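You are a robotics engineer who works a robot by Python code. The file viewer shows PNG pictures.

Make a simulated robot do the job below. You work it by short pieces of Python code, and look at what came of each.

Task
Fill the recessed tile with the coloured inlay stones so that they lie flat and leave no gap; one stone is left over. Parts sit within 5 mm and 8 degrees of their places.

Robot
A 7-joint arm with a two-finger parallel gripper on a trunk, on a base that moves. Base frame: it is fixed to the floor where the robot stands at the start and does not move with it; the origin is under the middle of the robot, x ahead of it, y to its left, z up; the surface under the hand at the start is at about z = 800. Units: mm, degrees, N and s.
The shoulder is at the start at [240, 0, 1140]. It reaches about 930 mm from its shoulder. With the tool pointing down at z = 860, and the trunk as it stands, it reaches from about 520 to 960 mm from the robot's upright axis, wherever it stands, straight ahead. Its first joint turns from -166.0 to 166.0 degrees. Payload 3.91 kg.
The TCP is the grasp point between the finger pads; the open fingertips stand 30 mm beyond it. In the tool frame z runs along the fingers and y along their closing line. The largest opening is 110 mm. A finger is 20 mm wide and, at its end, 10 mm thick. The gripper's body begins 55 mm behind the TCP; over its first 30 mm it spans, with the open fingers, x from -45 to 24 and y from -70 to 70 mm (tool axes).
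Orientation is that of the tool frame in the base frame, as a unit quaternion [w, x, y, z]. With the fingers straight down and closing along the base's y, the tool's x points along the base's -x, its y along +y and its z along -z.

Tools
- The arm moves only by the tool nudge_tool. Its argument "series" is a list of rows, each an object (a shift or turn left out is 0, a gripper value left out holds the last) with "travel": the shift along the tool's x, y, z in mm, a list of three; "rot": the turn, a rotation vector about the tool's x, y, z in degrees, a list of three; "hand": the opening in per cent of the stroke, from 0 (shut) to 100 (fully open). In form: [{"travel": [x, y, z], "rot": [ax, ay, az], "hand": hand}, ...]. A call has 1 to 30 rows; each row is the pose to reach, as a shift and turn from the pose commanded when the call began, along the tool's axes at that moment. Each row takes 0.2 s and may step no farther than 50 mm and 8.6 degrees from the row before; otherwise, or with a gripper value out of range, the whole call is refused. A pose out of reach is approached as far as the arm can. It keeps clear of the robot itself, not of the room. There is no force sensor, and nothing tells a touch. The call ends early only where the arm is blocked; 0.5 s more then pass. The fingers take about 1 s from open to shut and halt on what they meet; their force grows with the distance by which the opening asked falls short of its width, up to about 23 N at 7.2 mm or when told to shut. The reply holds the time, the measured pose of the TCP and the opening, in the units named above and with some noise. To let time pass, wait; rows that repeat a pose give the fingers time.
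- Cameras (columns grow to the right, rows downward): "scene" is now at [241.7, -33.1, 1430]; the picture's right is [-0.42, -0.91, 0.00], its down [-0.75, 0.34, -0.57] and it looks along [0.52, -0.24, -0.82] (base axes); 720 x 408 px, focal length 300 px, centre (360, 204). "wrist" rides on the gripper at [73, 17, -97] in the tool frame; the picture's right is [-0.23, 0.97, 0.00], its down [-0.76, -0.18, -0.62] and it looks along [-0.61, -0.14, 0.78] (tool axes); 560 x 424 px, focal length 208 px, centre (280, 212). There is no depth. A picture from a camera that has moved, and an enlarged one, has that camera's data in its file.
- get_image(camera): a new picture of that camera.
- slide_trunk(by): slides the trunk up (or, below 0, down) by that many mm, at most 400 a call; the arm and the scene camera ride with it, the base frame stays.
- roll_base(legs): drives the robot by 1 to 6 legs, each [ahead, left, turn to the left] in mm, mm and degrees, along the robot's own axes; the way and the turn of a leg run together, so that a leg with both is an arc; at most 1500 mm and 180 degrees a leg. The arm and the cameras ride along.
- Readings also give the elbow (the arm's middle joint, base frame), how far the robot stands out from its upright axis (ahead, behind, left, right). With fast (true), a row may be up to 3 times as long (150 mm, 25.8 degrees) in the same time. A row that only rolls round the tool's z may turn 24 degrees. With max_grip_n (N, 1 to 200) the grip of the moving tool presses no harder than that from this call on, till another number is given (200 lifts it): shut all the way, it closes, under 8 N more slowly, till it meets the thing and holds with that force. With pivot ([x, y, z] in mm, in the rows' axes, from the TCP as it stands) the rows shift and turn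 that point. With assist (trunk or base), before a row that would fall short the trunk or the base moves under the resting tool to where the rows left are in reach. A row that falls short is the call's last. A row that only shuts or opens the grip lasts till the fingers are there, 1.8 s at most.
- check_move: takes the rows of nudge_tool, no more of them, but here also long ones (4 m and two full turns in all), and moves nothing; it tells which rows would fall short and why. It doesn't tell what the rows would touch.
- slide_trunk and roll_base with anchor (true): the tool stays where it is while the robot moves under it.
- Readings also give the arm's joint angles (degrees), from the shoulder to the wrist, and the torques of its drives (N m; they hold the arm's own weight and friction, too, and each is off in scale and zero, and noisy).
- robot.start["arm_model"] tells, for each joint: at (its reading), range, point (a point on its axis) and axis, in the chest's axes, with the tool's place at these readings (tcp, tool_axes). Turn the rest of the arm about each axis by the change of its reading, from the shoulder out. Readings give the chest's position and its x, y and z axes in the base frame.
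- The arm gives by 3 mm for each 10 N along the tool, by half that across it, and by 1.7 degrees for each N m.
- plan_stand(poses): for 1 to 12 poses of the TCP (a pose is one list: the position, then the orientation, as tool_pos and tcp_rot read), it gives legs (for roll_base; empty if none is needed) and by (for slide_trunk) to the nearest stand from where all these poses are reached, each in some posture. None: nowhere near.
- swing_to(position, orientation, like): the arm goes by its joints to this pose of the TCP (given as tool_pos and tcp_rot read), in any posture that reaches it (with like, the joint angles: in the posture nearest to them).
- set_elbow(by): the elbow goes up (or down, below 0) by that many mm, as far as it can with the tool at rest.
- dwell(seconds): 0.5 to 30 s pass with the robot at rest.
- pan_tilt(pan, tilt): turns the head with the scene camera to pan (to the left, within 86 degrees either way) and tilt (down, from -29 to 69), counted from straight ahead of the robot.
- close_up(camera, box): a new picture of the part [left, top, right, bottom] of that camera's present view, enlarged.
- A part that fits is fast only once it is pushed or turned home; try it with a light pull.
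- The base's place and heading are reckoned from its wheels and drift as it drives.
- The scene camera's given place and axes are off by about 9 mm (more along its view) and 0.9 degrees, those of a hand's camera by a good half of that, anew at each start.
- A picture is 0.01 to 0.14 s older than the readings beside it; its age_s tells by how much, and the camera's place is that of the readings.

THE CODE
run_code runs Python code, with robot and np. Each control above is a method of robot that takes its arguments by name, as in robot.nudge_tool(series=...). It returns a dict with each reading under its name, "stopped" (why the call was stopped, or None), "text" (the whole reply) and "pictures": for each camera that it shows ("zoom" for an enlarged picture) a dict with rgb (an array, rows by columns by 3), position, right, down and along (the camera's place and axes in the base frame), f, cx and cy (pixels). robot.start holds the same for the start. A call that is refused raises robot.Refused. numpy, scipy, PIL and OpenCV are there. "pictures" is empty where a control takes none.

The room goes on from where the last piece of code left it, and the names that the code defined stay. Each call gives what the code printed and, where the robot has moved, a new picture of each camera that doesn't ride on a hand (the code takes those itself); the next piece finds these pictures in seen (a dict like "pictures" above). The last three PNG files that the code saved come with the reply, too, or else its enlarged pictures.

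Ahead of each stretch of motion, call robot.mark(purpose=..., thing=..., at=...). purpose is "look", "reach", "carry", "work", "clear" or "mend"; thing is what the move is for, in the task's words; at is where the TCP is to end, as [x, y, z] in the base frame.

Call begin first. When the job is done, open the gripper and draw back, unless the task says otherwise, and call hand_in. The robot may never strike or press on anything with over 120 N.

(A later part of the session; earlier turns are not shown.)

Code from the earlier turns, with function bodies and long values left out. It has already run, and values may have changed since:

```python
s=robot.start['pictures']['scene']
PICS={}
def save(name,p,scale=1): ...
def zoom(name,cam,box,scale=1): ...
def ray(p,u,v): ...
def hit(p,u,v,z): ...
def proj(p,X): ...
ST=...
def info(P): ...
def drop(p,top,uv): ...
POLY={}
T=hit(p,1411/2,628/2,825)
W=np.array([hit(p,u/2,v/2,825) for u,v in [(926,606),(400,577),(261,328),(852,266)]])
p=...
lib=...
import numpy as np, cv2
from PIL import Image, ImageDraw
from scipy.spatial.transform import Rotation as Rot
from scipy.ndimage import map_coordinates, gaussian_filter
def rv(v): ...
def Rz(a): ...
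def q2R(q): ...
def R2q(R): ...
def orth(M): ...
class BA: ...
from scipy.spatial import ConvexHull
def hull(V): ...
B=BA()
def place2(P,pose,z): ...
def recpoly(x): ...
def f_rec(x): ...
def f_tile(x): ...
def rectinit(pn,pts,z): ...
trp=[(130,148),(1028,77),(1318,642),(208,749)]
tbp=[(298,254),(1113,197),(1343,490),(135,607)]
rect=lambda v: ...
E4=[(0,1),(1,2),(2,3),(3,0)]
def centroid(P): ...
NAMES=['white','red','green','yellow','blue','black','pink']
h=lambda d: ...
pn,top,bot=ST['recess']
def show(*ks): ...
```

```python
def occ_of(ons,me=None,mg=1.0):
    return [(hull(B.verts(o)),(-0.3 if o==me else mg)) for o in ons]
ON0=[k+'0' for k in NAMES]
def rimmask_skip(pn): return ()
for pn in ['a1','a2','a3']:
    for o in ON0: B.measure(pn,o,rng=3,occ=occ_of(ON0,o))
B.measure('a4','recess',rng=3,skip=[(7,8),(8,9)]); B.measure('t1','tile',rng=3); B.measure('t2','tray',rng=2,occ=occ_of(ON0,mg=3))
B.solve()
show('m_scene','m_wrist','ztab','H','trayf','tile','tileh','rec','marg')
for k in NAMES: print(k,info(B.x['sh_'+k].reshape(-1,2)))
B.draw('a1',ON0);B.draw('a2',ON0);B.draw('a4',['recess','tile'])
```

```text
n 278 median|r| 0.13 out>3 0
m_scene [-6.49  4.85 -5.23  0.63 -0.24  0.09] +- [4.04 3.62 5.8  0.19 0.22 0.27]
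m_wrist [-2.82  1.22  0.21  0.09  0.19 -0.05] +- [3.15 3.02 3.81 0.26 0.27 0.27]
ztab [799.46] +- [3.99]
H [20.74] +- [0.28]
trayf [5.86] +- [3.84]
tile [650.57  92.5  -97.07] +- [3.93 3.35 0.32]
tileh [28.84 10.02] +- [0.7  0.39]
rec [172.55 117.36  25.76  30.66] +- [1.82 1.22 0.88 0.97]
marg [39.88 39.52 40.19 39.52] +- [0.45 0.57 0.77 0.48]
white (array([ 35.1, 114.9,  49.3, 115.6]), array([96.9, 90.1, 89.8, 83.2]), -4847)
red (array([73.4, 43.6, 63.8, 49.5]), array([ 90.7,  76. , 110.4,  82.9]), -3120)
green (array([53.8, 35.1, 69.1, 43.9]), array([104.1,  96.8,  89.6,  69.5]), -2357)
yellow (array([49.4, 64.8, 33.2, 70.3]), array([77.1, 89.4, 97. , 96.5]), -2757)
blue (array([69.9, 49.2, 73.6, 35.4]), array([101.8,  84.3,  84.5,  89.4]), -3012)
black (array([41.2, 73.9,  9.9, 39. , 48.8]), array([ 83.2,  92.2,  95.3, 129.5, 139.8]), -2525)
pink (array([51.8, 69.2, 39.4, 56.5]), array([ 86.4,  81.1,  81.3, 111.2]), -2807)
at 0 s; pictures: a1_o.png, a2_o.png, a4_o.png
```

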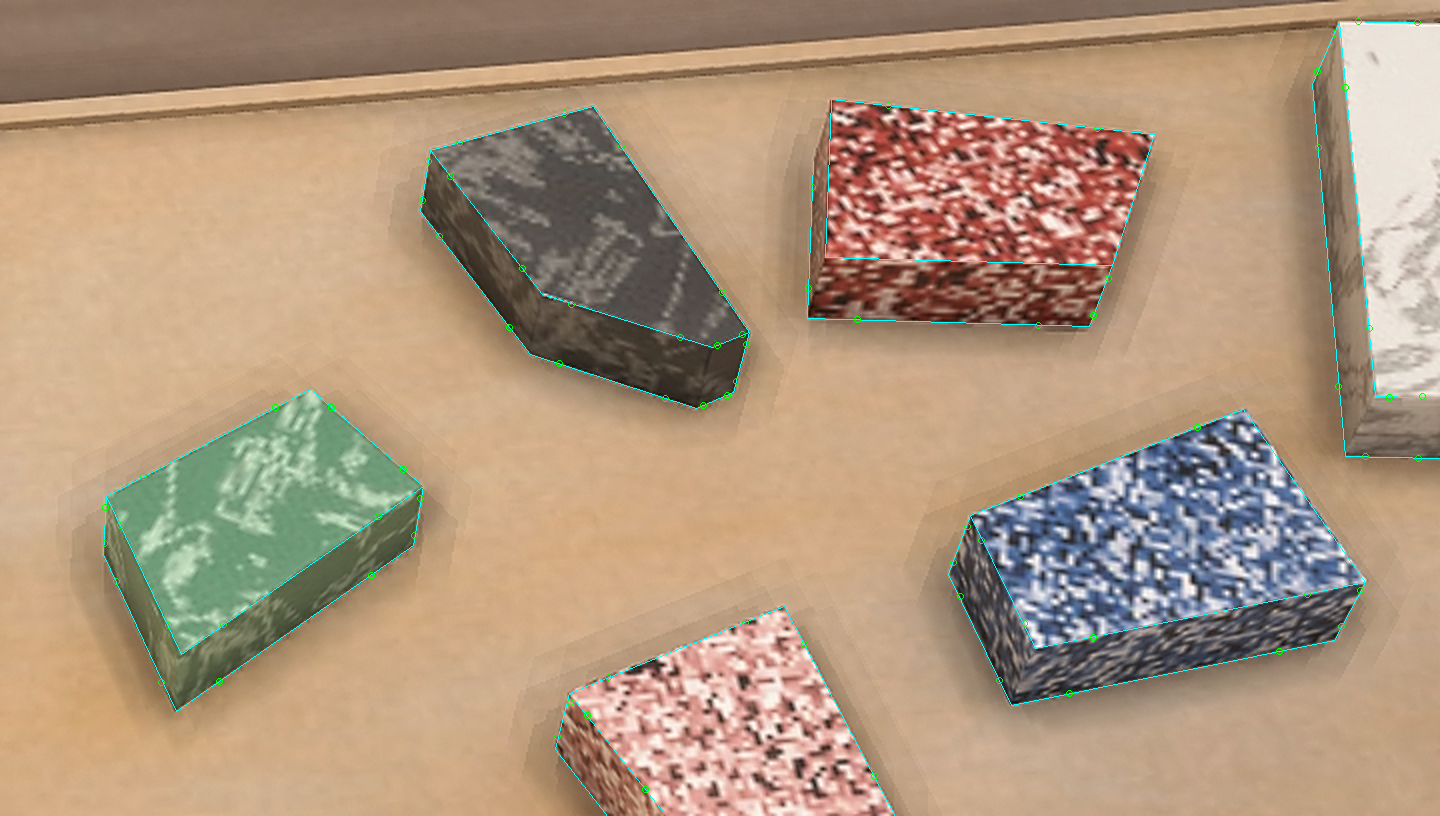

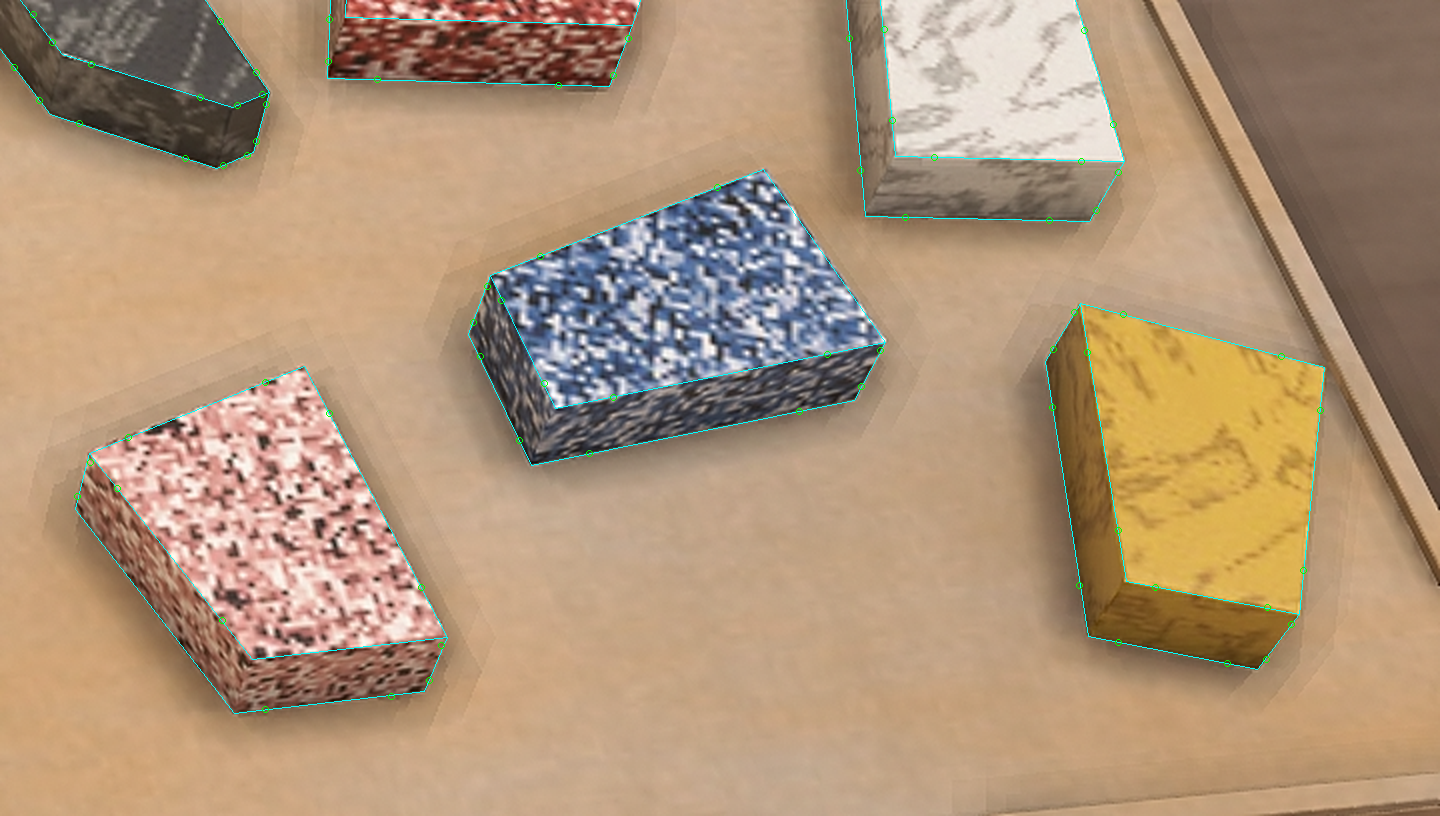

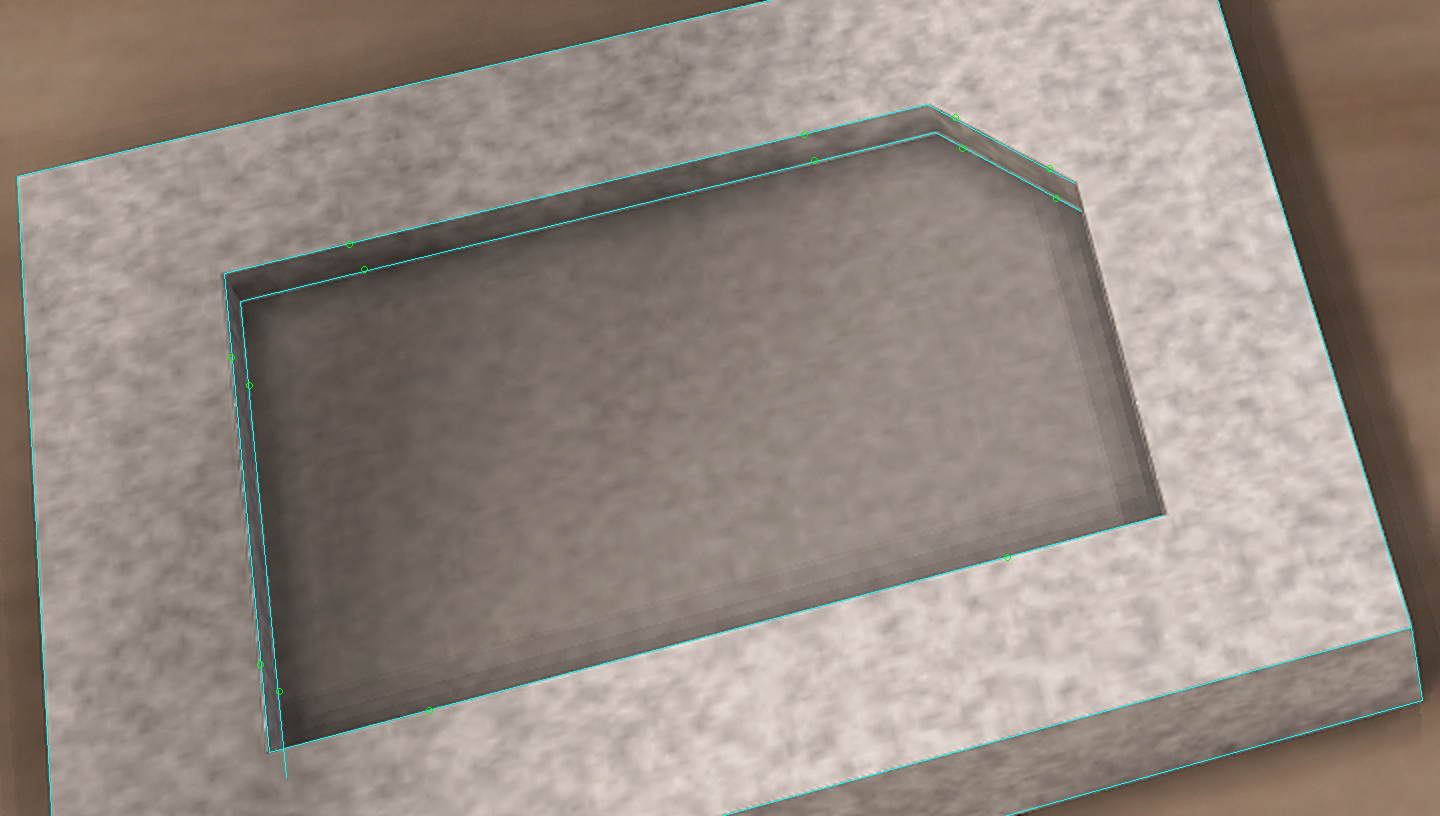

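```python
from scipy.optimize import least_squares
SIX=['white','red','green','yellow','blue','black']
ADJ=[('white',0,'R',3),('white',1,'R',4),('white',2,'R',0),('red',3,'white',3),('yellow',1,'white',3),('red',2,'R',3),('green',2,'R',3),('green',1,'R',2),
('red',1,'green',3),('yellow',0,'red',0),('blue',3,'red',0),('blue',3,'green',0),('black',0,'green',0),('yellow',2,'R',0),('blue',1,'R',0),('black',2,'R',0),('black',3,'R',1),('black',4,'R',2),('yellow',3,'blue',0),('blue',2,'black',1)]
def shape(k): return B.x['sh_'+k].reshape(-1,2)
def gaps(PP,adj=ADJ):
    out={}
    for a,i,b,j in adj:
        if a not in PP or (b!='R' and b not in PP): continue
        A=PP[a];Q=recpoly(B.x) if b=='R' else PP[b]
        p0,p1=A[i],A[(i+1)%len(A)];q0,q1=Q[j],Q[(j+1)%len(Q)]
        e=q1-q0;L=np.linalg.norm(e);e=e/L;n=np.array([-e[1],e[0]])*(-1 if b=='R' else 1)
        t0,t1=(p0-q0)@e,(p1-q0)@e;d0,d1=(p0-q0)@n,(p1-q0)@n
        out[(a,i,b,j)]=np.array([d0+(d1-d0)*(np.clip(t,0,L)-t0)/(t1-t0) for t in (t0,t1)])
    return out
def poly(k,pose): return place2(shape(k),pose,0)[:,:2]
def initpose(k,i,dirdeg,c):
    P=shape(k);e=P[(i+1)%len(P)]-P[i];return [c[0],c[1],(dirdeg-np.degrees(np.arctan2(e[1],e[0]))+180)%360-180]
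L0={'white':initpose('white',1,90,(22,62)),'red':initpose('red',2,180,(75,24)),'green':initpose('green',2,180,(141,20)),'yellow':initpose('yellow',2,0,(69,81)),'blue':initpose('blue',1,0,(111,83)),'black':initpose('black',2,0,(152,72))}
def layout():
    def r(v):
        PP={k:poly(k,v[3*i:3*i+3]) for i,k in enumerate(SIX)}
        return np.concatenate([g-(v[-1] if a[2]=='R' else v[-2]) for a,g in gaps(PP).items()])
    o=least_squares(r,np.r_[np.ravel([L0[k] for k in SIX]),1,1]); return {k:o.x[3*i:3*i+3] for i,k in enumerate(SIX)},o.x[-2:]
LAY,g=layout();print(LAY,g)
for a,v in gaps({k:poly(k,LAY[k]) for k in SIX}).items(): print(a,v)
COL=dict(white=(235,235,235),red=(200,50,50),green=(70,170,100),yellow=(220,180,40),blue=(70,100,200),black=(50,50,50),pink=(240,170,170))
def drawlay(PP,extra=(),fn='lay'):
    S=5;im=Image.new('RGB',(230*S,175*S),(170,165,160));d=ImageDraw.Draw(im);T=lambda P:[((a+28)*S,(146-b)*S) for a,b in P]
    d.polygon(T(recpoly(B.x)),fill=(110,100,95))
    for k,P in PP.items(): d.polygon(T(P),fill=COL[k])
    for P in extra: d.polygon(T(P),outline=(160,0,255))
    im.save(fn+'.png')
drawlay({k:poly(k,LAY[k]) for k in SIX})
for k in SIX: print(k,'turn',(B.x['tile'][2]+LAY[k][2]-B.x['p0_'+k][2]+180)%360-180, B.x['p0_'+k])
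```

```text
{'white': array([ 22.57,  61.87, -63.55]), 'red': array([ 73.98,  24.67, 117.24]), 'green': array([139.65,  19.78,  75.23]), 'yellow': array([ 68.43,  80.31, -51.67]), 'blue': array([ 111.27,   82.04, -173.42]), 'black': array([150.79,  72.71, -91.68])} [1.11 1.37]
('white', 0, 'R', 3) [1.23 1.31]
('white', 1, 'R', 4) [1.27 1.29]
('white', 2, 'R', 0) [1.16 1.36]
('red', 3, 'white', 3) [1.05 1.05]
('yellow', 1, 'white', 3) [1.04 1.15]
('red', 2, 'R', 3) [1.56 1.43]
('green', 2, 'R', 3) [1.32 1.49]
('green', 1, 'R', 2) [1.35 1.21]
('red', 1, 'green', 3) [1.17 0.9 ]
('yellow', 0, 'red', 0) [1.05 1.18]
('blue', 3, 'red', 0) [1.37 1.08]
('blue', 3, 'green', 0) [1.33 1.15]
('black', 0, 'green', 0) [0.92 1.19]
('yellow', 2, 'R', 0) [1.35 1.39]
('blue', 1, 'R', 0) [1.83 1.37]
('black', 2, 'R', 0) [1.38 1.29]
('black', 3, 'R', 1) [1.31 1.34]
('black', 4, 'R', 2) [1.32 1.47]
('yellow', 3, 'blue', 0) [1.2  0.99]
('blue', 2, 'black', 1) [0.95 1.29]
white turn -160.5461795252599 [ 600.24 -563.69   -0.08]
red turn 20.24664200096467 [ 652.6  -471.35   -0.07]
green turn -21.980899943120704 [ 639.15 -279.5     0.14]
yellow turn -148.74404904342774 [ 473.48 -522.41    0.01]
blue turn 89.52004276653423 [ 552.1  -450.01   -0.01]
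black turn 171.32064313072812 [ 679.88 -385.53   -0.07]
at 0 s; pictures: lay.png
```

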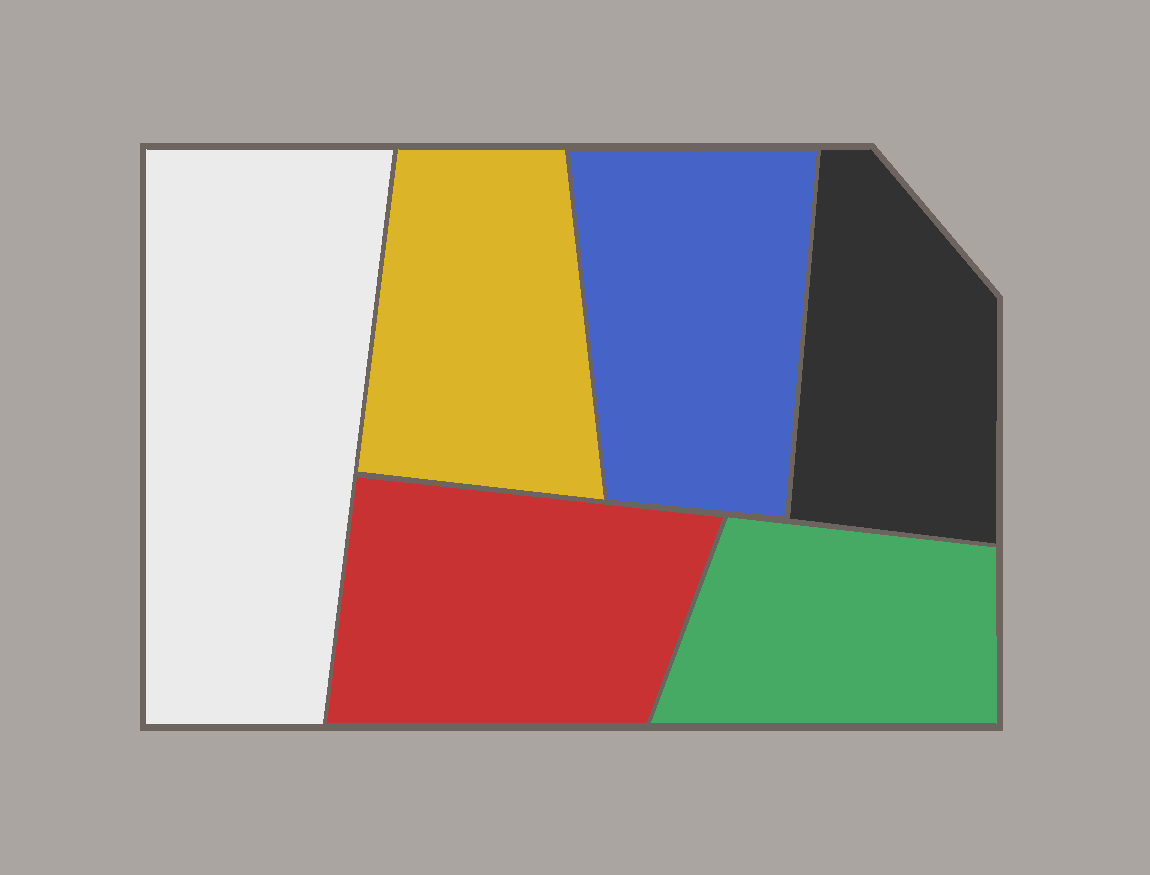

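```python
R0=np.diag([-1.,1,-1])
def Rpsi(psi): return Rz(psi)@R0
GE={'white':(1,3),'red':(0,2),'green':(0,2),'black':(1,4),'yellow':(0,2),'blue':(1,3)}
def grip_local(k,shift=3.0):
    P=shape(k);n=len(P);i,j=GE[k]
    def ln(i):
        e=P[(i+1)%n]-P[i];e/=np.linalg.norm(e);nn=np.array([-e[1],e[0]]);return nn,nn@P[i]
    n1,d1=ln(i);n2,d2=ln(j);y=n1-n2;y/=np.linalg.norm(y);nar=n1+n2;nar/=np.linalg.norm(nar)
    c=centroid(P)+nar*shift
    t1=(d1-n1@c)/(n1@y);t2=(d2-n2@c)/(n2@y);c=c+y*(t1+t2)/2
    return c,np.degrees(np.arctan2(y[1],y[0]))-90,t1-t2,np.degrees(np.arccos(-n1@n2))
def near(a,ref,per=180): return a+per*np.round((ref-a)/per)
PSI={'white':(150,-10),'red':(60,80),'green':(102,80),'black':(0,171),'yellow':(229,80),'blue':(-10,80)}
def grasp_pose(k):
    c,a,w,wedge=grip_local(k);p=B.x['p0_'+k];return place2([c],p,0)[0,:2],near(a+p[2],PSI[k][0]),w
def tile2w(pose):
    t=B.x['tile'];return np.r_[place2([pose[:2]],t,0)[0,:2],t[2]+pose[2]]
def place_pose(k,lay=None):
    c,a,w,wedge=grip_local(k);p=tile2w(LAY[k] if lay is None else lay);return place2([c],p,0)[0,:2],near(a+p[2],PSI[k][1])
def fingers2d(xy,psi,w,th=10):
    return [place2([(-10,s*w/2),(10,s*w/2),(10,s*(w/2+th)),(-10,s*(w/2+th))],[xy[0],xy[1],psi],0)[:,:2] for s in (1,-1)]
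def pdist(A,Q):
    def sep(A,Q):
        c=A.mean(0);best=-1e9
        for i in range(len(A)):
            e=A[(i+1)%len(A)]-A[i];n=np.array([-e[1],e[0]])/np.linalg.norm(e)
            if n@(A[i]-c)<0:n=-n
            best=max(best,((Q-A[i])@n).min())
        return best
    return max(sep(A,Q),sep(Q,A))
left=list(NAMES)
for k in ['white','red','green','black','yellow','blue']:
    xy,psi,w=grasp_pose(k);left.remove(k)
    print(k,xy,round(psi,1),round(w,1),'wedge',round(grip_local(k)[3],1),'place',place_pose(k),'clear',min((round(pdist(F,B.verts(o+'0')[:len(shape(o)),:2]),1),o) for F in fingers2d(xy,psi,w+18) for o in left))
CMD=dict(p=np.array(robot.start['tool_pos']),R=q2R(robot.start['tcp_rot']),psi=0.0,hand=100.)
CMD['p']=np.array([622.6,162.0,1055.0]);CMD['R']=R0.copy()
def row(p,psi,hand=None):
    r=dict(travel=[float(v) for v in CMD['R'].T@(np.array(p)-CMD['p'])],rot=[0.,0.,float(-(psi-CMD['psi']))])
    if hand is not None: r['hand']=float(hand)
    return r
rows=[]
for k in ['white','red','green','black','yellow','blue']:
    xy,psi,w=grasp_pose(k);pxy,ppsi=place_pose(k)
    print(k,robot.check_move(series=[row([*(xy+CMD['p'][:2])/2,960],psi/2),row([*xy,900],psi),row([*xy,848],psi),row([*(xy+pxy)/2,910],(psi+ppsi)/2),row([*pxy,900],ppsi),row([*pxy,861],ppsi)])['text'])
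```

```text
white [ 602.79 -565.24] 150.0 42.2 wedge 7.0 place (array([706.27,  63.1 ]), np.float64(-10.590650255826745)) clear (np.float64(25.2), 'red')
red [ 650.77 -473.67] 59.6 45.3 wedge 6.4 place (array([665.03,  13.24]), np.float64(79.82551606820235)) clear (np.float64(36.4), 'blue')
green [ 640.6  -282.22] 101.6 38.2 wedge 6.4 place (array([653.34, -51.58]), np.float64(79.58541338321756)) clear (np.float64(38.1), 'pink')
black [ 677.02 -384.29] -0.8 38.2 wedge 4.6 place (array([706.8 , -67.74]), np.float64(170.4788883614906)) clear (np.float64(92.8), 'blue')
yellow [ 469.84 -523.13] 228.4 66.7 wedge 6.4 place (array([724.58,  17.2 ]), np.float64(79.65210011254499)) clear (np.float64(64.2), 'blue')
blue [ 555.4  -448.61] -9.1 71.0 wedge 6.1 place (array([716.92, -24.72]), np.float64(80.3950548483366)) clear (np.float64(27.7), 'pink')
white every row is in reach
red every row is in reach
green every row is in reach
black every row is in reach
yellow every row is in reach
blue every row is in reach
at 0 s; pictures: scene
```

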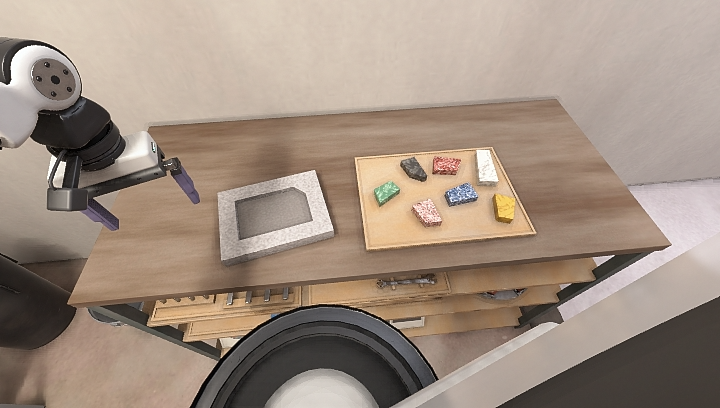

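```python
zoom('f0a','wrist',[160,170,254,241],2)
zoom('f0b','wrist',[345,135,439,206],2)
zoom('w2','wrist',[0,130,140,236],2)
B.addpic('w2',PICS['w2'],'wrist','W0'); B.addpic('f0a',PICS['f0a'],'wrist','W0'); B.addpic('f0b',PICS['f0b'],'wrist','W0')
B.draw('w2',['green0','black0','tray'],fn='w2')
```

```text
at 0 s; pictures: f0a.png, f0b.png, w2.png
```

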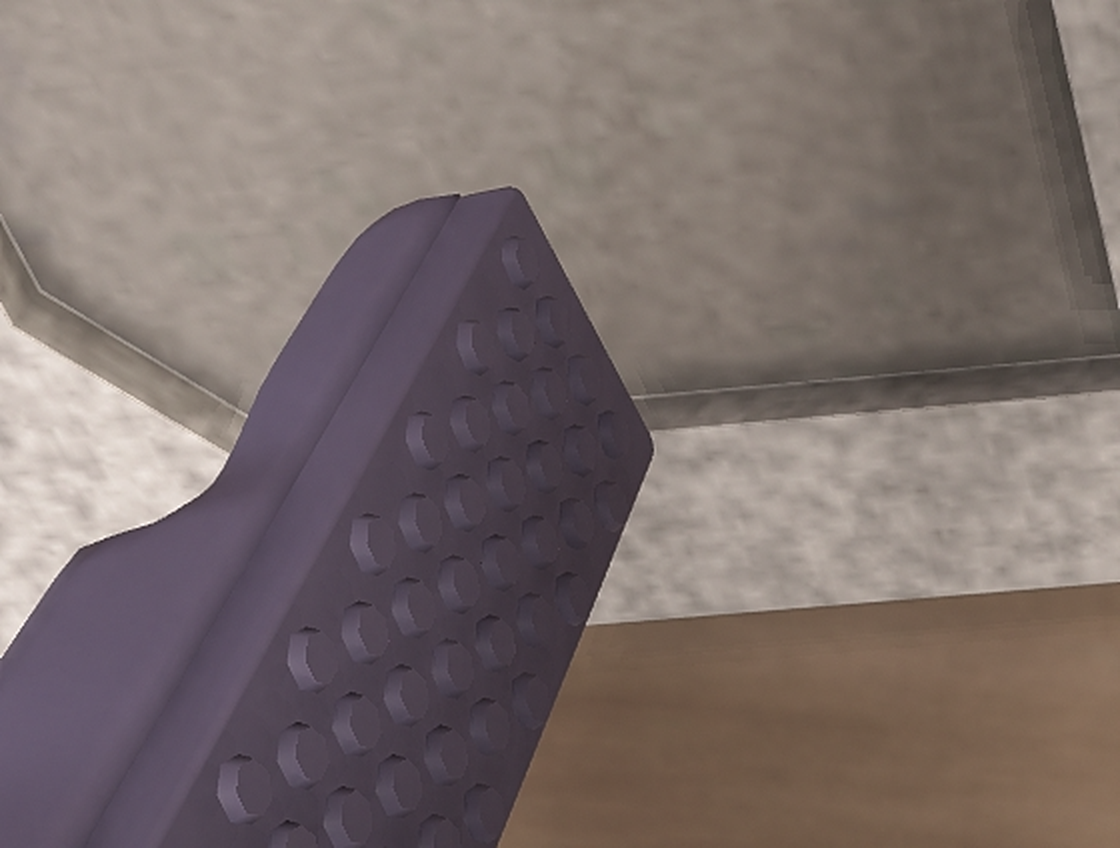

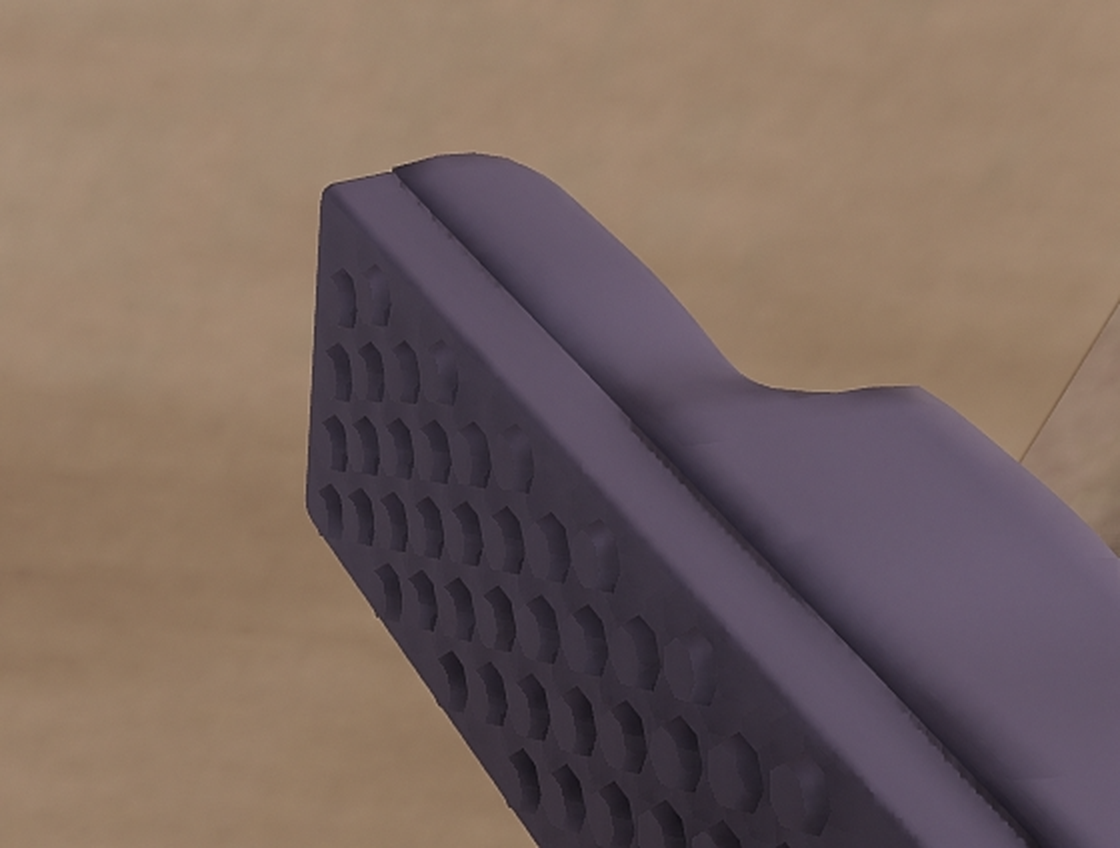

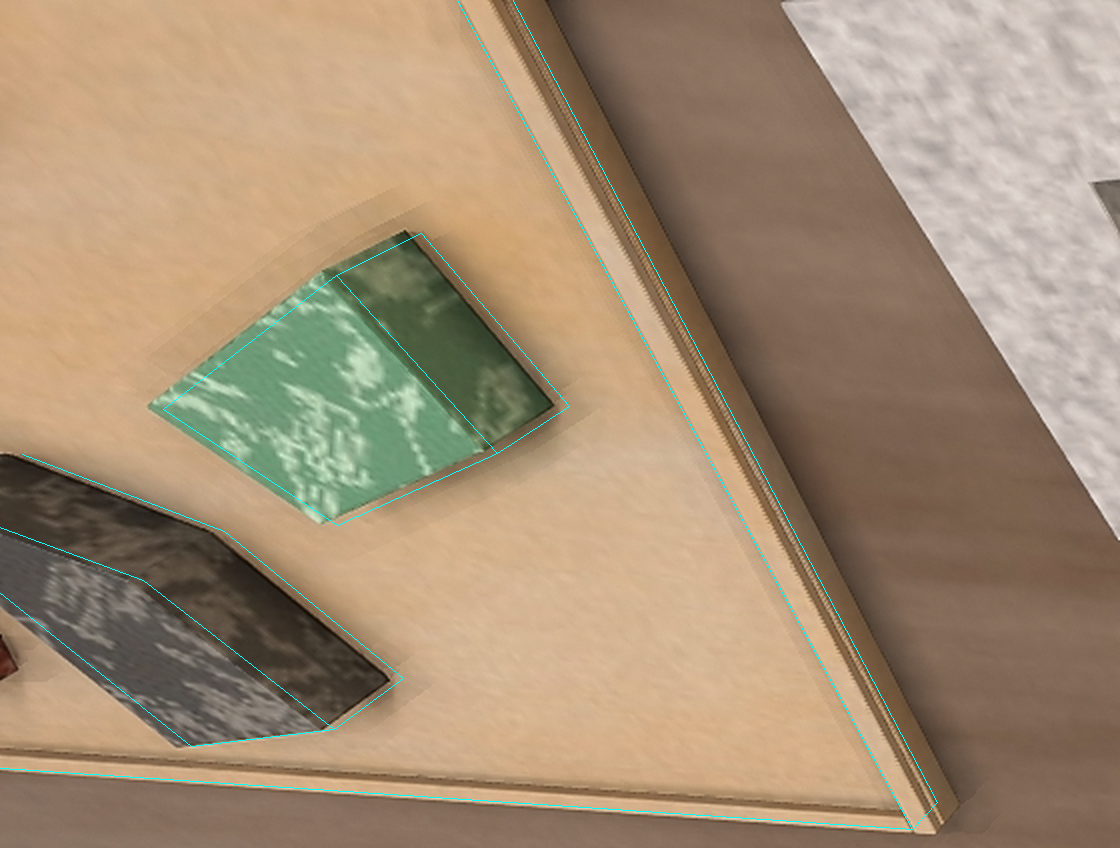

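```python
B.corners('w2','green0',h({0:(484,450),1:(321,523),2:(148,406),3:(323,271),4:(554,405),7:(406,231)}))
B.corners('w2','black0',h({0:(320,729),1:(177,746),5:(390,680),9:(211,531)}))
B.corners('w2','tray',h({0:(936,833),4:(958,806)}))
B.solve(); show('m_scene','m_wrist','ztab','H','trayf','tile','tileh','rec')
LOG=[]
def ss(t): t=np.clip(t,0,1);return t*t*(3-2*t)
def plan(p1,psi1,hand1=None,up=0,down=0,h0=0,h1=0,vmax=42,wmax=8.0,ramp=3.5,nmin=3):
    p0=CMD['p'];p1=np.array(p1,float);Z=np.array([0,0,1.]);a=p0+Z*up;b=p1+Z*down
    t=np.linspace(0,1,400)[:,None]
    P=(1-t)**3*a+3*(1-t)**2*t*(a+Z*h0)+3*(1-t)*t**2*(b+Z*h1)+t**3*b if (h0 or h1) else a+(b-a)*t
    d=np.linalg.norm((P-a)[:,:2],axis=1); fr=d/d[-1] if (h0 or h1) else t[:,0]
    P=np.r_[p0+(a-p0)*t,P,b+(p1-b)*t];fr=np.r_[np.zeros(400),fr,np.ones(400)]
    ps=CMD['psi']+(psi1-CMD['psi'])*fr
    ds=np.maximum(np.linalg.norm(np.diff(P,axis=0),axis=1)/vmax,np.abs(np.diff(ps))/wmax)+1e-9;S=np.r_[0,np.cumsum(ds)]
    N=max(nmin,int(np.ceil(S[-1]+ramp)));N=min(N,30);r=min(ramp,N/2,max(N-S[-1],0.5))
    tt=np.linspace(0,N,N*50+1);v=np.minimum(1,np.minimum(tt,N-tt)/r);u=np.cumsum(v);u=(u/u[-1]*S[-1])[50::50]
    out=[]
    for x in u:
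        f=np.interp(x,S,fr);hd=CMD['hand'] if hand1 is None else CMD['hand']+(hand1-CMD['hand'])*(f>0.25)
        out.append((np.array([np.interp(x,S,P[:,c]) for c in range(3)]),float(np.interp(x,S,ps)),hd))
    return out
def go(W,**kw):
    r=robot.nudge_tool(series=[row(*w) for w in W],**kw)
    if r['stopped']: print('STOPPED',r['stopped'],r['text'])
    CMD.update(p=np.array(W[-1][0],float),psi=W[-1][1],R=Rpsi(W[-1][1]),hand=W[-1][2])
    LOG.append((dict(CMD),{k:v for k,v in r.items() if k!='pictures'}))
    print('t',r['t'],'cmd',CMD['p'],round(CMD['psi'],2),'| err',np.array(r['tool_pos'])-CMD['p'],Rot.from_matrix(q2R(r['tcp_rot'])@CMD['R'].T).as_rotvec(degrees=True),'w',r['width'],'\n  q',r['joint angles'],'chest',r['chest position'],'base',r['robot x, y, heading'])
    return r
xy,psi,w=grasp_pose('white')
W=plan([*xy,905],psi,(w+22)/1.1,h0=1,h1=80,down=10)
print(len(W),robot.check_move(series=[row(*x) for x in W])['text'])
robot.mark(purpose='reach',thing='white inlay stone',at=[float(xy[0]),float(xy[1]),848.])
r=go(W); print(r['text'])
p=robot.get_image(camera='wrist')['pictures']['wrist']; save('h1',p,2); print({k:v for k,v in p.items() if k!='rgb'})
B.addpic('h1',p,'wrist','W1');B.draw('h1',ON0+['tray'],fn='h1')
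```

```text
n 302 median|r| 0.13 out>3 0
m_scene [-6.32  5.74 -5.4   0.68 -0.23  0.11] +- [3.97 3.42 5.77 0.17 0.22 0.27]
m_wrist [-2.88  1.68  0.12  0.18  0.23 -0.07] +- [3.13 2.98 3.8  0.2  0.23 0.26]
ztab [799.12] +- [3.96]
H [20.57] +- [0.25]
trayf [8.61] +- [0.95]
tile [650.6   92.54 -97.06] +- [3.86 3.26 0.32]
tileh [28.71 10.02] +- [0.69 0.39]
rec [172.71 117.53  25.78  30.74] +- [1.79 1.2  0.86 0.96]
23 every row is in reach
t 5.0 cmd [ 601.06 -563.37  905.  ] 149.91 | err [ 1.64  0.47 -1.6 ] [ 0.11 -0.03 -0.04] w 64.2 
  q [31.4, 96.5, 109.0, 55.1, 73.6, 78.7, -53.5] chest [141.0, -0.2, 1141.2] base [-0.3, 1.7, 0.2]
t: 5.0
tool_pos: [602.7, -562.9, 903.4]
tcp_rot: [-0.001, 0.966, -0.26, 0.0]
width: 64.2
joint angles: [31.4, 96.5, 109.0, 55.1, 73.6, 78.7, -53.5]
joint torques: [-0.01, 23.15, -5.34, -1.17, 0.13, -0.19, 0.02]
elbow: [529.3, -214.3, 1169.4]
joints allow a turn about the tool's z of: [220.0, -120.0]
trunk travel left (down, up): [-655.0, 27.0]
robot x, y, heading: [-0.3, 1.7, 0.2]
stands out: [682.0, 340.0, 340.0, 641.0]
chest position: [141.0, -0.2, 1141.2]
chest axes: [[1.0, 0.0, -0.0001], [0.0, 1.0, 0.0], [0.0001, 0.0, 1.0]]
head pan, tilt: [-24.8, 55.3]
{'position': array([ 656.4, -616.5,  998.5]), 'right': array([-0.69, -0.73, -0.  ]), 'down': array([-0.57,  0.53,  0.63]), 'along': array([-0.45,  0.43, -0.78]), 'f': 208.2, 'cx': 280.0, 'cy': 212.0, 'age_s': 0.097}
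at 5 s; pictures: scene, h1.png
```

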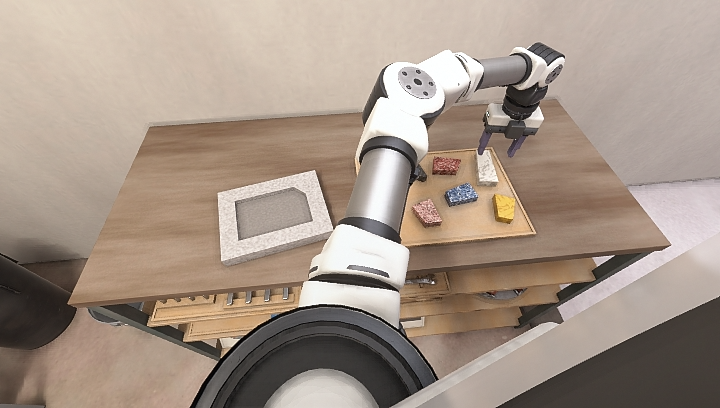

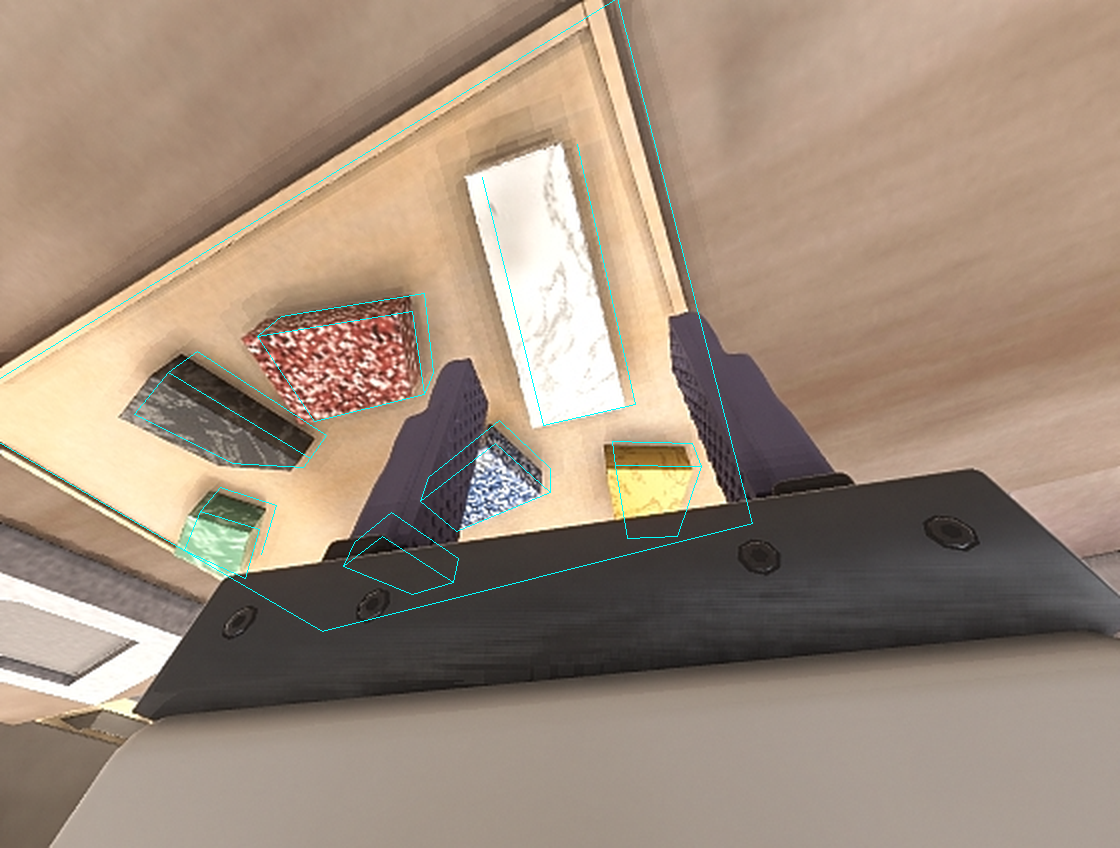

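```python
print(seen['scene']['position'],repr(seen['scene']['along'].tolist()))
Rn=B.pics['w0']['R']; RMN=R0.T@Rn   # nominal camera axes in tool frame
B.add('nm',[73,17,-97,0,0,0],[1,1,1,.15,.15,.15]); B.add('fing',[10,30],[.5,.5])
VW={}
def toolpose(view,x=None):
    x=x or B.x; R,t=VW[view]['R'],VW[view]['t']; v=x['v_'+view]; nm=x['nm']
    Rt=rv(v[3:])@R@(rv(nm[3:])@RMN).T; return Rt,t+v[:3]-Rt@nm[:3]
def regview(view,pn,reading):
    VW[view]=dict(R=B.pics[pn]['R'],t=B.pics[pn]['t'],w=reading['width'],rd=reading,cmd=dict(CMD))
    def f(x):
        Rt,tt=toolpose(view,x);hw,zt=x['fing'];w=VW[view]['w']/2
        return np.array([(hw,-w,zt),(-hw,-w,zt),(-hw,-w,0),(hw,-w,0),(hw,w,zt),(-hw,w,zt),(-hw,w,0),(hw,w,0)])@Rt.T+tt
    B.obj['fing'+view]=dict(fn=f,keys=['nm','fing','v_'+view],edges=[(0,1),(1,2),(4,5),(5,6)])
    Rt=q2R(reading['tcp_rot']); print(view,'cam in tool(reading)',Rt.T@(VW[view]['t']-reading['tool_pos']),Rot.from_matrix(Rt.T@VW[view]['R']@RMN.T).as_rotvec(degrees=True))
regview('W0','w0',robot.start); regview('W1','h1',r)
def gripocc(view,mg=1.5):
    Rt,tt=toolpose(view);w=VW[view]['w']/2;out=[]
    box=lambda xs,ys,zs:np.array([(a,b,c) for a in xs for b in ys for c in zs],float)
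    for s_ in (1,-1):
        out.append(box((-10.5,10.5),(s_*w,s_*(w+10)),(30,-45)));out.append(box((-10.5,10.5),(s_*w,s_*(w+19)),(5,-45)))
    return [(hull(V@Rt.T+tt),mg) for V in out]
def bodymask(pn):
    p=B.pics[pn]
    def m(uv):
        u=(uv[:,0]-p['cx'])/p['f']*208.2+280;v=(uv[:,1]-p['cy'])/p['f']*208.2+212
        return v<np.interp(u,[0,60,108,490,560],[424,350,284,230,300])-3
    return m
B.corners('h1','white0',h({0:(465,175),1:(563,143),2:(622,404),3:(532,428)}))
B.corners('h1','red0',h({0:(242,338),1:(397,312),2:(409,395),3:(296,421)}))
B.corners('h1','black0',h({0:(118,416),1:(154,375),2:(297,455),6:(183,353)}))
B.corners('h1','yellow0',h({0:(606,468),1:(693,467),4:(604,443)}))
B.solve(); show('m_scene','m_wrist','ztab','H','trayf','tile','tileh','rec','v_W1','v_W0')
def wz(name,view,box): 
    p=robot.close_up(camera='wrist',box=[float(b) for b in box])['pictures']['zoom'];PICS[name]=p;B.addpic(name,p,'wrist',view)
wz('h1a','W1',[180,60,400,226]);wz('h1b','W1',[50,135,250,286]);wz('h1c','W1',[200,140,400,291]);wz('h1d','W1',[0,255,130,353])
B.draw('h1a',ON0+['fingW1']);B.draw('h1b',ON0+['fingW1']);B.draw('h1d',ON0+['tile','recess'])
```

```text
[ 241.8  -33.2 1430.7] [0.5165, -0.2381, -0.8225]
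W0 cam in tool(reading) [ 72.    17.19 -95.37] [0.11 0.   0.  ]
W1 cam in tool(reading) [ 73.3   19.22 -95.18] [ 0.18 -0.18  0.01]
n 332 median|r| 0.16 out>3 0
m_scene [-9.39  4.39 -1.19  0.7  -0.25 -0.02] +- [2.77 2.55 4.48 0.15 0.18 0.22]
m_wrist [-2.57  2.05  2.18  0.14  0.3  -0.19] +- [2.11 2.34 3.05 0.19 0.19 0.22]
ztab [800.59] +- [3.15]
H [20.44] +- [0.17]
trayf [8.64] +- [0.9]
tile [651.9   93.09 -96.92] +- [1.57 1.61 0.27]
tileh [28.55  9.95] +- [0.65 0.38]
rec [171.52 116.73  25.55  30.48] +- [1.07 0.66 0.82 0.92]
v_W1 [-0.01 -0.   -0.05 -0.01  0.01  0.01] +- [0.3  0.3  0.29 0.08 0.08 0.07]
v_W0 [ 0.01 -0.03  0.06 -0.01  0.    0.  ] +- [0.3  0.3  0.29 0.08 0.08 0.07]
at 5 s; pictures: h1a_o.png, h1b_o.png, h1d_o.png
```

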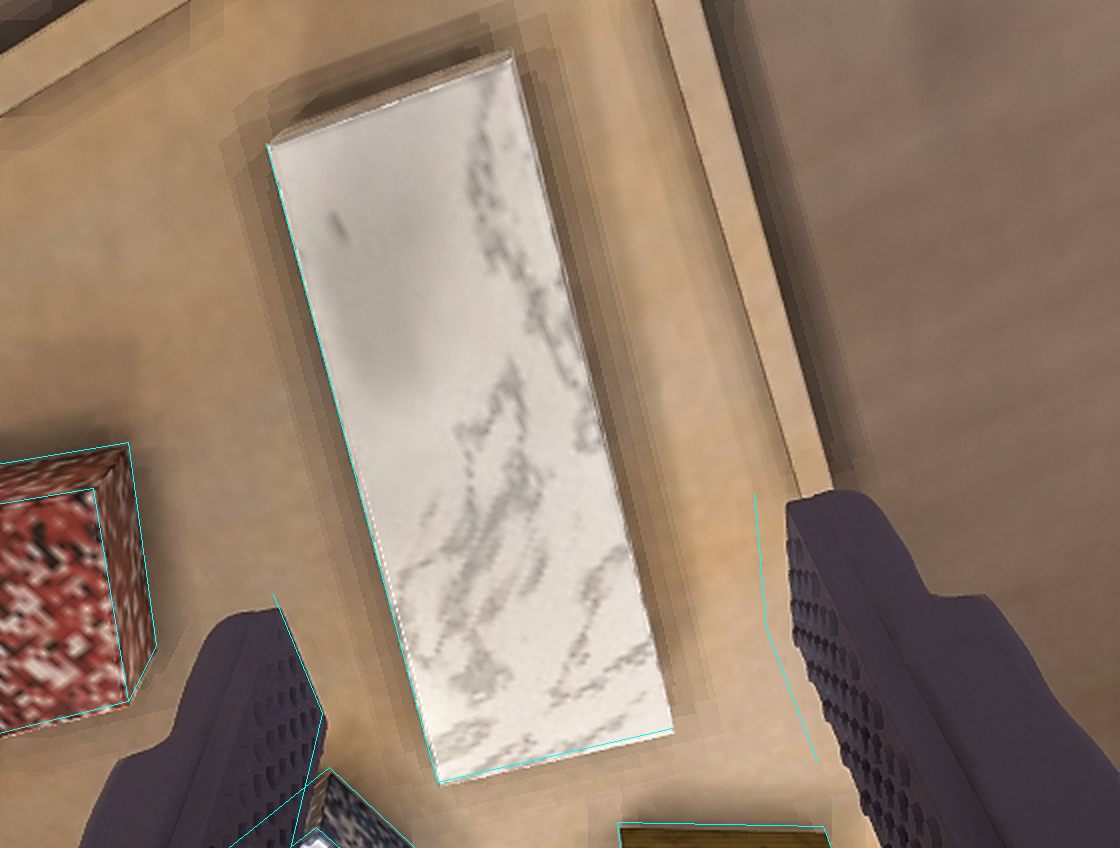

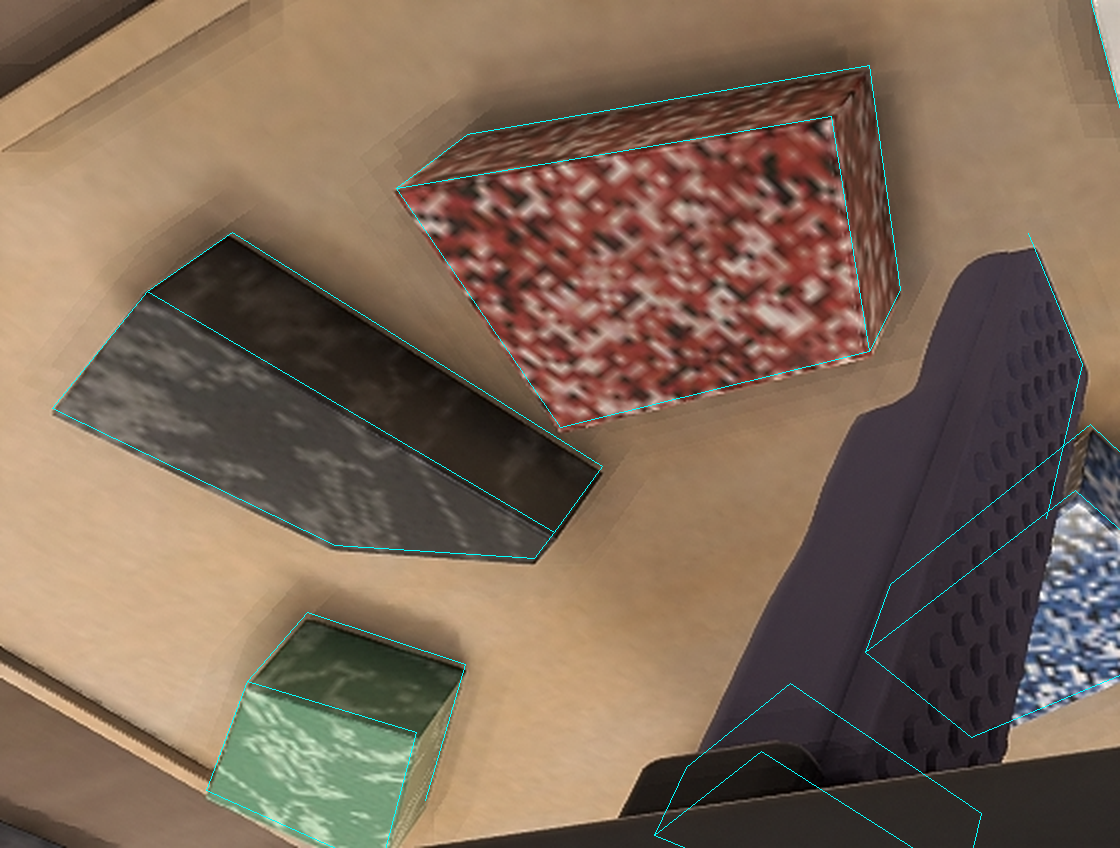

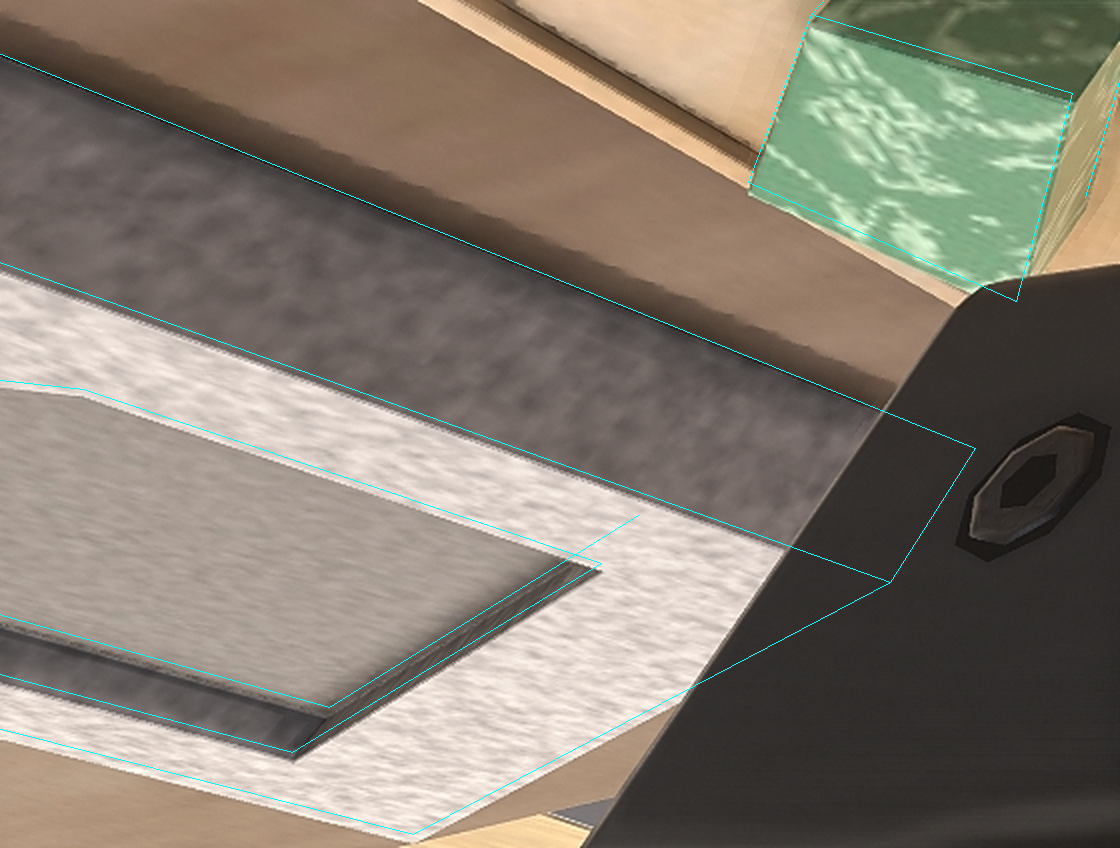

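```python
def fingcorn(pn,view,pts,sig=1.0):
    I=[];J=[];UV=[]
    for i,uv in pts.items():
        for j in {0:(1,3),1:(0,2),4:(5,7),5:(4,6)}[i]: I.append(i);J.append(j);UV.append(np.array(uv)/2)
    B.meas[(pn,'fing'+view)]=dict(i=np.array(I),j=np.array(J),uv=np.array(UV),sig=np.ones(len(I))*sig)
fingcorn('f0a','W0',{0:(518,185),1:(656,449)},2);fingcorn('f0b','W0',{4:(323,186),5:(306,510)},2)
fingcorn('h1a','W1',{0:(279,607),1:(328,726),4:(786,502),5:(794,640)},1.2)
B.corners('h1d','recess',h({0:(294,760),4:(602,572),2:(82,396),5:(326,719)}));B.corners('h1d','tile',h({0:(412,843)}))
B.solve()
for k in [k for k in B.meas if k[0]=='h1']: del B.meas[k]
ALL0=ON0+['tile']
for rng in (5,2.5):
  for pn in ['h1a','h1b','h1c','h1d']:
    for o in ON0: B.measure(pn,o,rng=rng,occ=occ_of(ON0,o)+gripocc('W1'),mask=bodymask(pn))
  B.measure('h1d','tile',rng=rng,mask=bodymask('h1d'))
  for o in ['green0','black0']: B.measure('w2',o,rng=rng,occ=occ_of(ON0,o))
  B.solve()
show('m_scene','m_wrist','nm','fing','f_wrist','f_scene','ztab','H','trayf','tile','tileh','rec','v_W1','v_W0')
for k in B.meas:
    if k[1].startswith('fing'): print(k,B.res(k,B.x)*B.meas[k]['sig'])
for v in VW: print(v,toolpose(v)[1],VW[v]['rd']['tool_pos'],VW[v]['cmd']['p'])
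B.draw('h1a',ON0+['fingW1']);B.draw('h1c',ON0+['fingW1']);B.draw('f0b',['fingW0'])
```

```text
n 358 median|r| 0.17 out>3 4
n 442 median|r| 0.21 out>3 6
n 408 median|r| 0.17 out>3 3
m_scene [-7.76  6.24  5.35  0.76 -0.34 -0.04] +- [1.79 1.65 2.2  0.11 0.12 0.11]
m_wrist [-4.51  0.65  6.98  0.27  0.25 -0.19] +- [1.01 1.   1.05 0.11 0.11 0.12]
nm [ 72.94  16.93 -96.57   0.01   0.01  -0.02] +- [0.82 0.87 0.95 0.14 0.15 0.13]
fing [ 9.63 29.89] +- [0.15 0.49]
f_wrist [-0.] +- [0.]
f_scene [-0.] +- [0.]
ztab [797.31] +- [1.28]
H [20.47] +- [0.13]
trayf [9.53] +- [0.3]
tile [651.92  90.96 -96.88] +- [0.88 0.82 0.14]
tileh [28.91  9.56] +- [0.27 0.28]
rec [170.71 116.19  25.68  30.51] +- [0.64 0.41 0.7  0.77]
v_W1 [-0.    0.   -0.06 -0.05 -0.01 -0.01] +- [0.3  0.3  0.29 0.06 0.07 0.06]
v_W0 [ 0.   -0.03  0.08 -0.03 -0.03  0.01] +- [0.3  0.3  0.29 0.06 0.07 0.06]
('f0a', 'fingW0') [-1.07 -1.03  0.49 -0.17]
('f0b', 'fingW0') [ 0.1   1.07 -0.79 -0.08]
('h1a', 'fingW1') [ 1.55  1.2  -1.33  0.79 -1.7  -1.46  0.76 -0.05]
W0 [ 623.1   161.59 1053.97] [622.1, 161.6, 1055.0] [ 601.06 -563.37  905.  ]
W1 [ 601.78 -564.68  902.18] [602.7, -562.9, 903.4] [ 601.06 -563.37  905.  ]
at 5 s; pictures: h1a_o.png, h1c_o.png, f0b_o.png
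```

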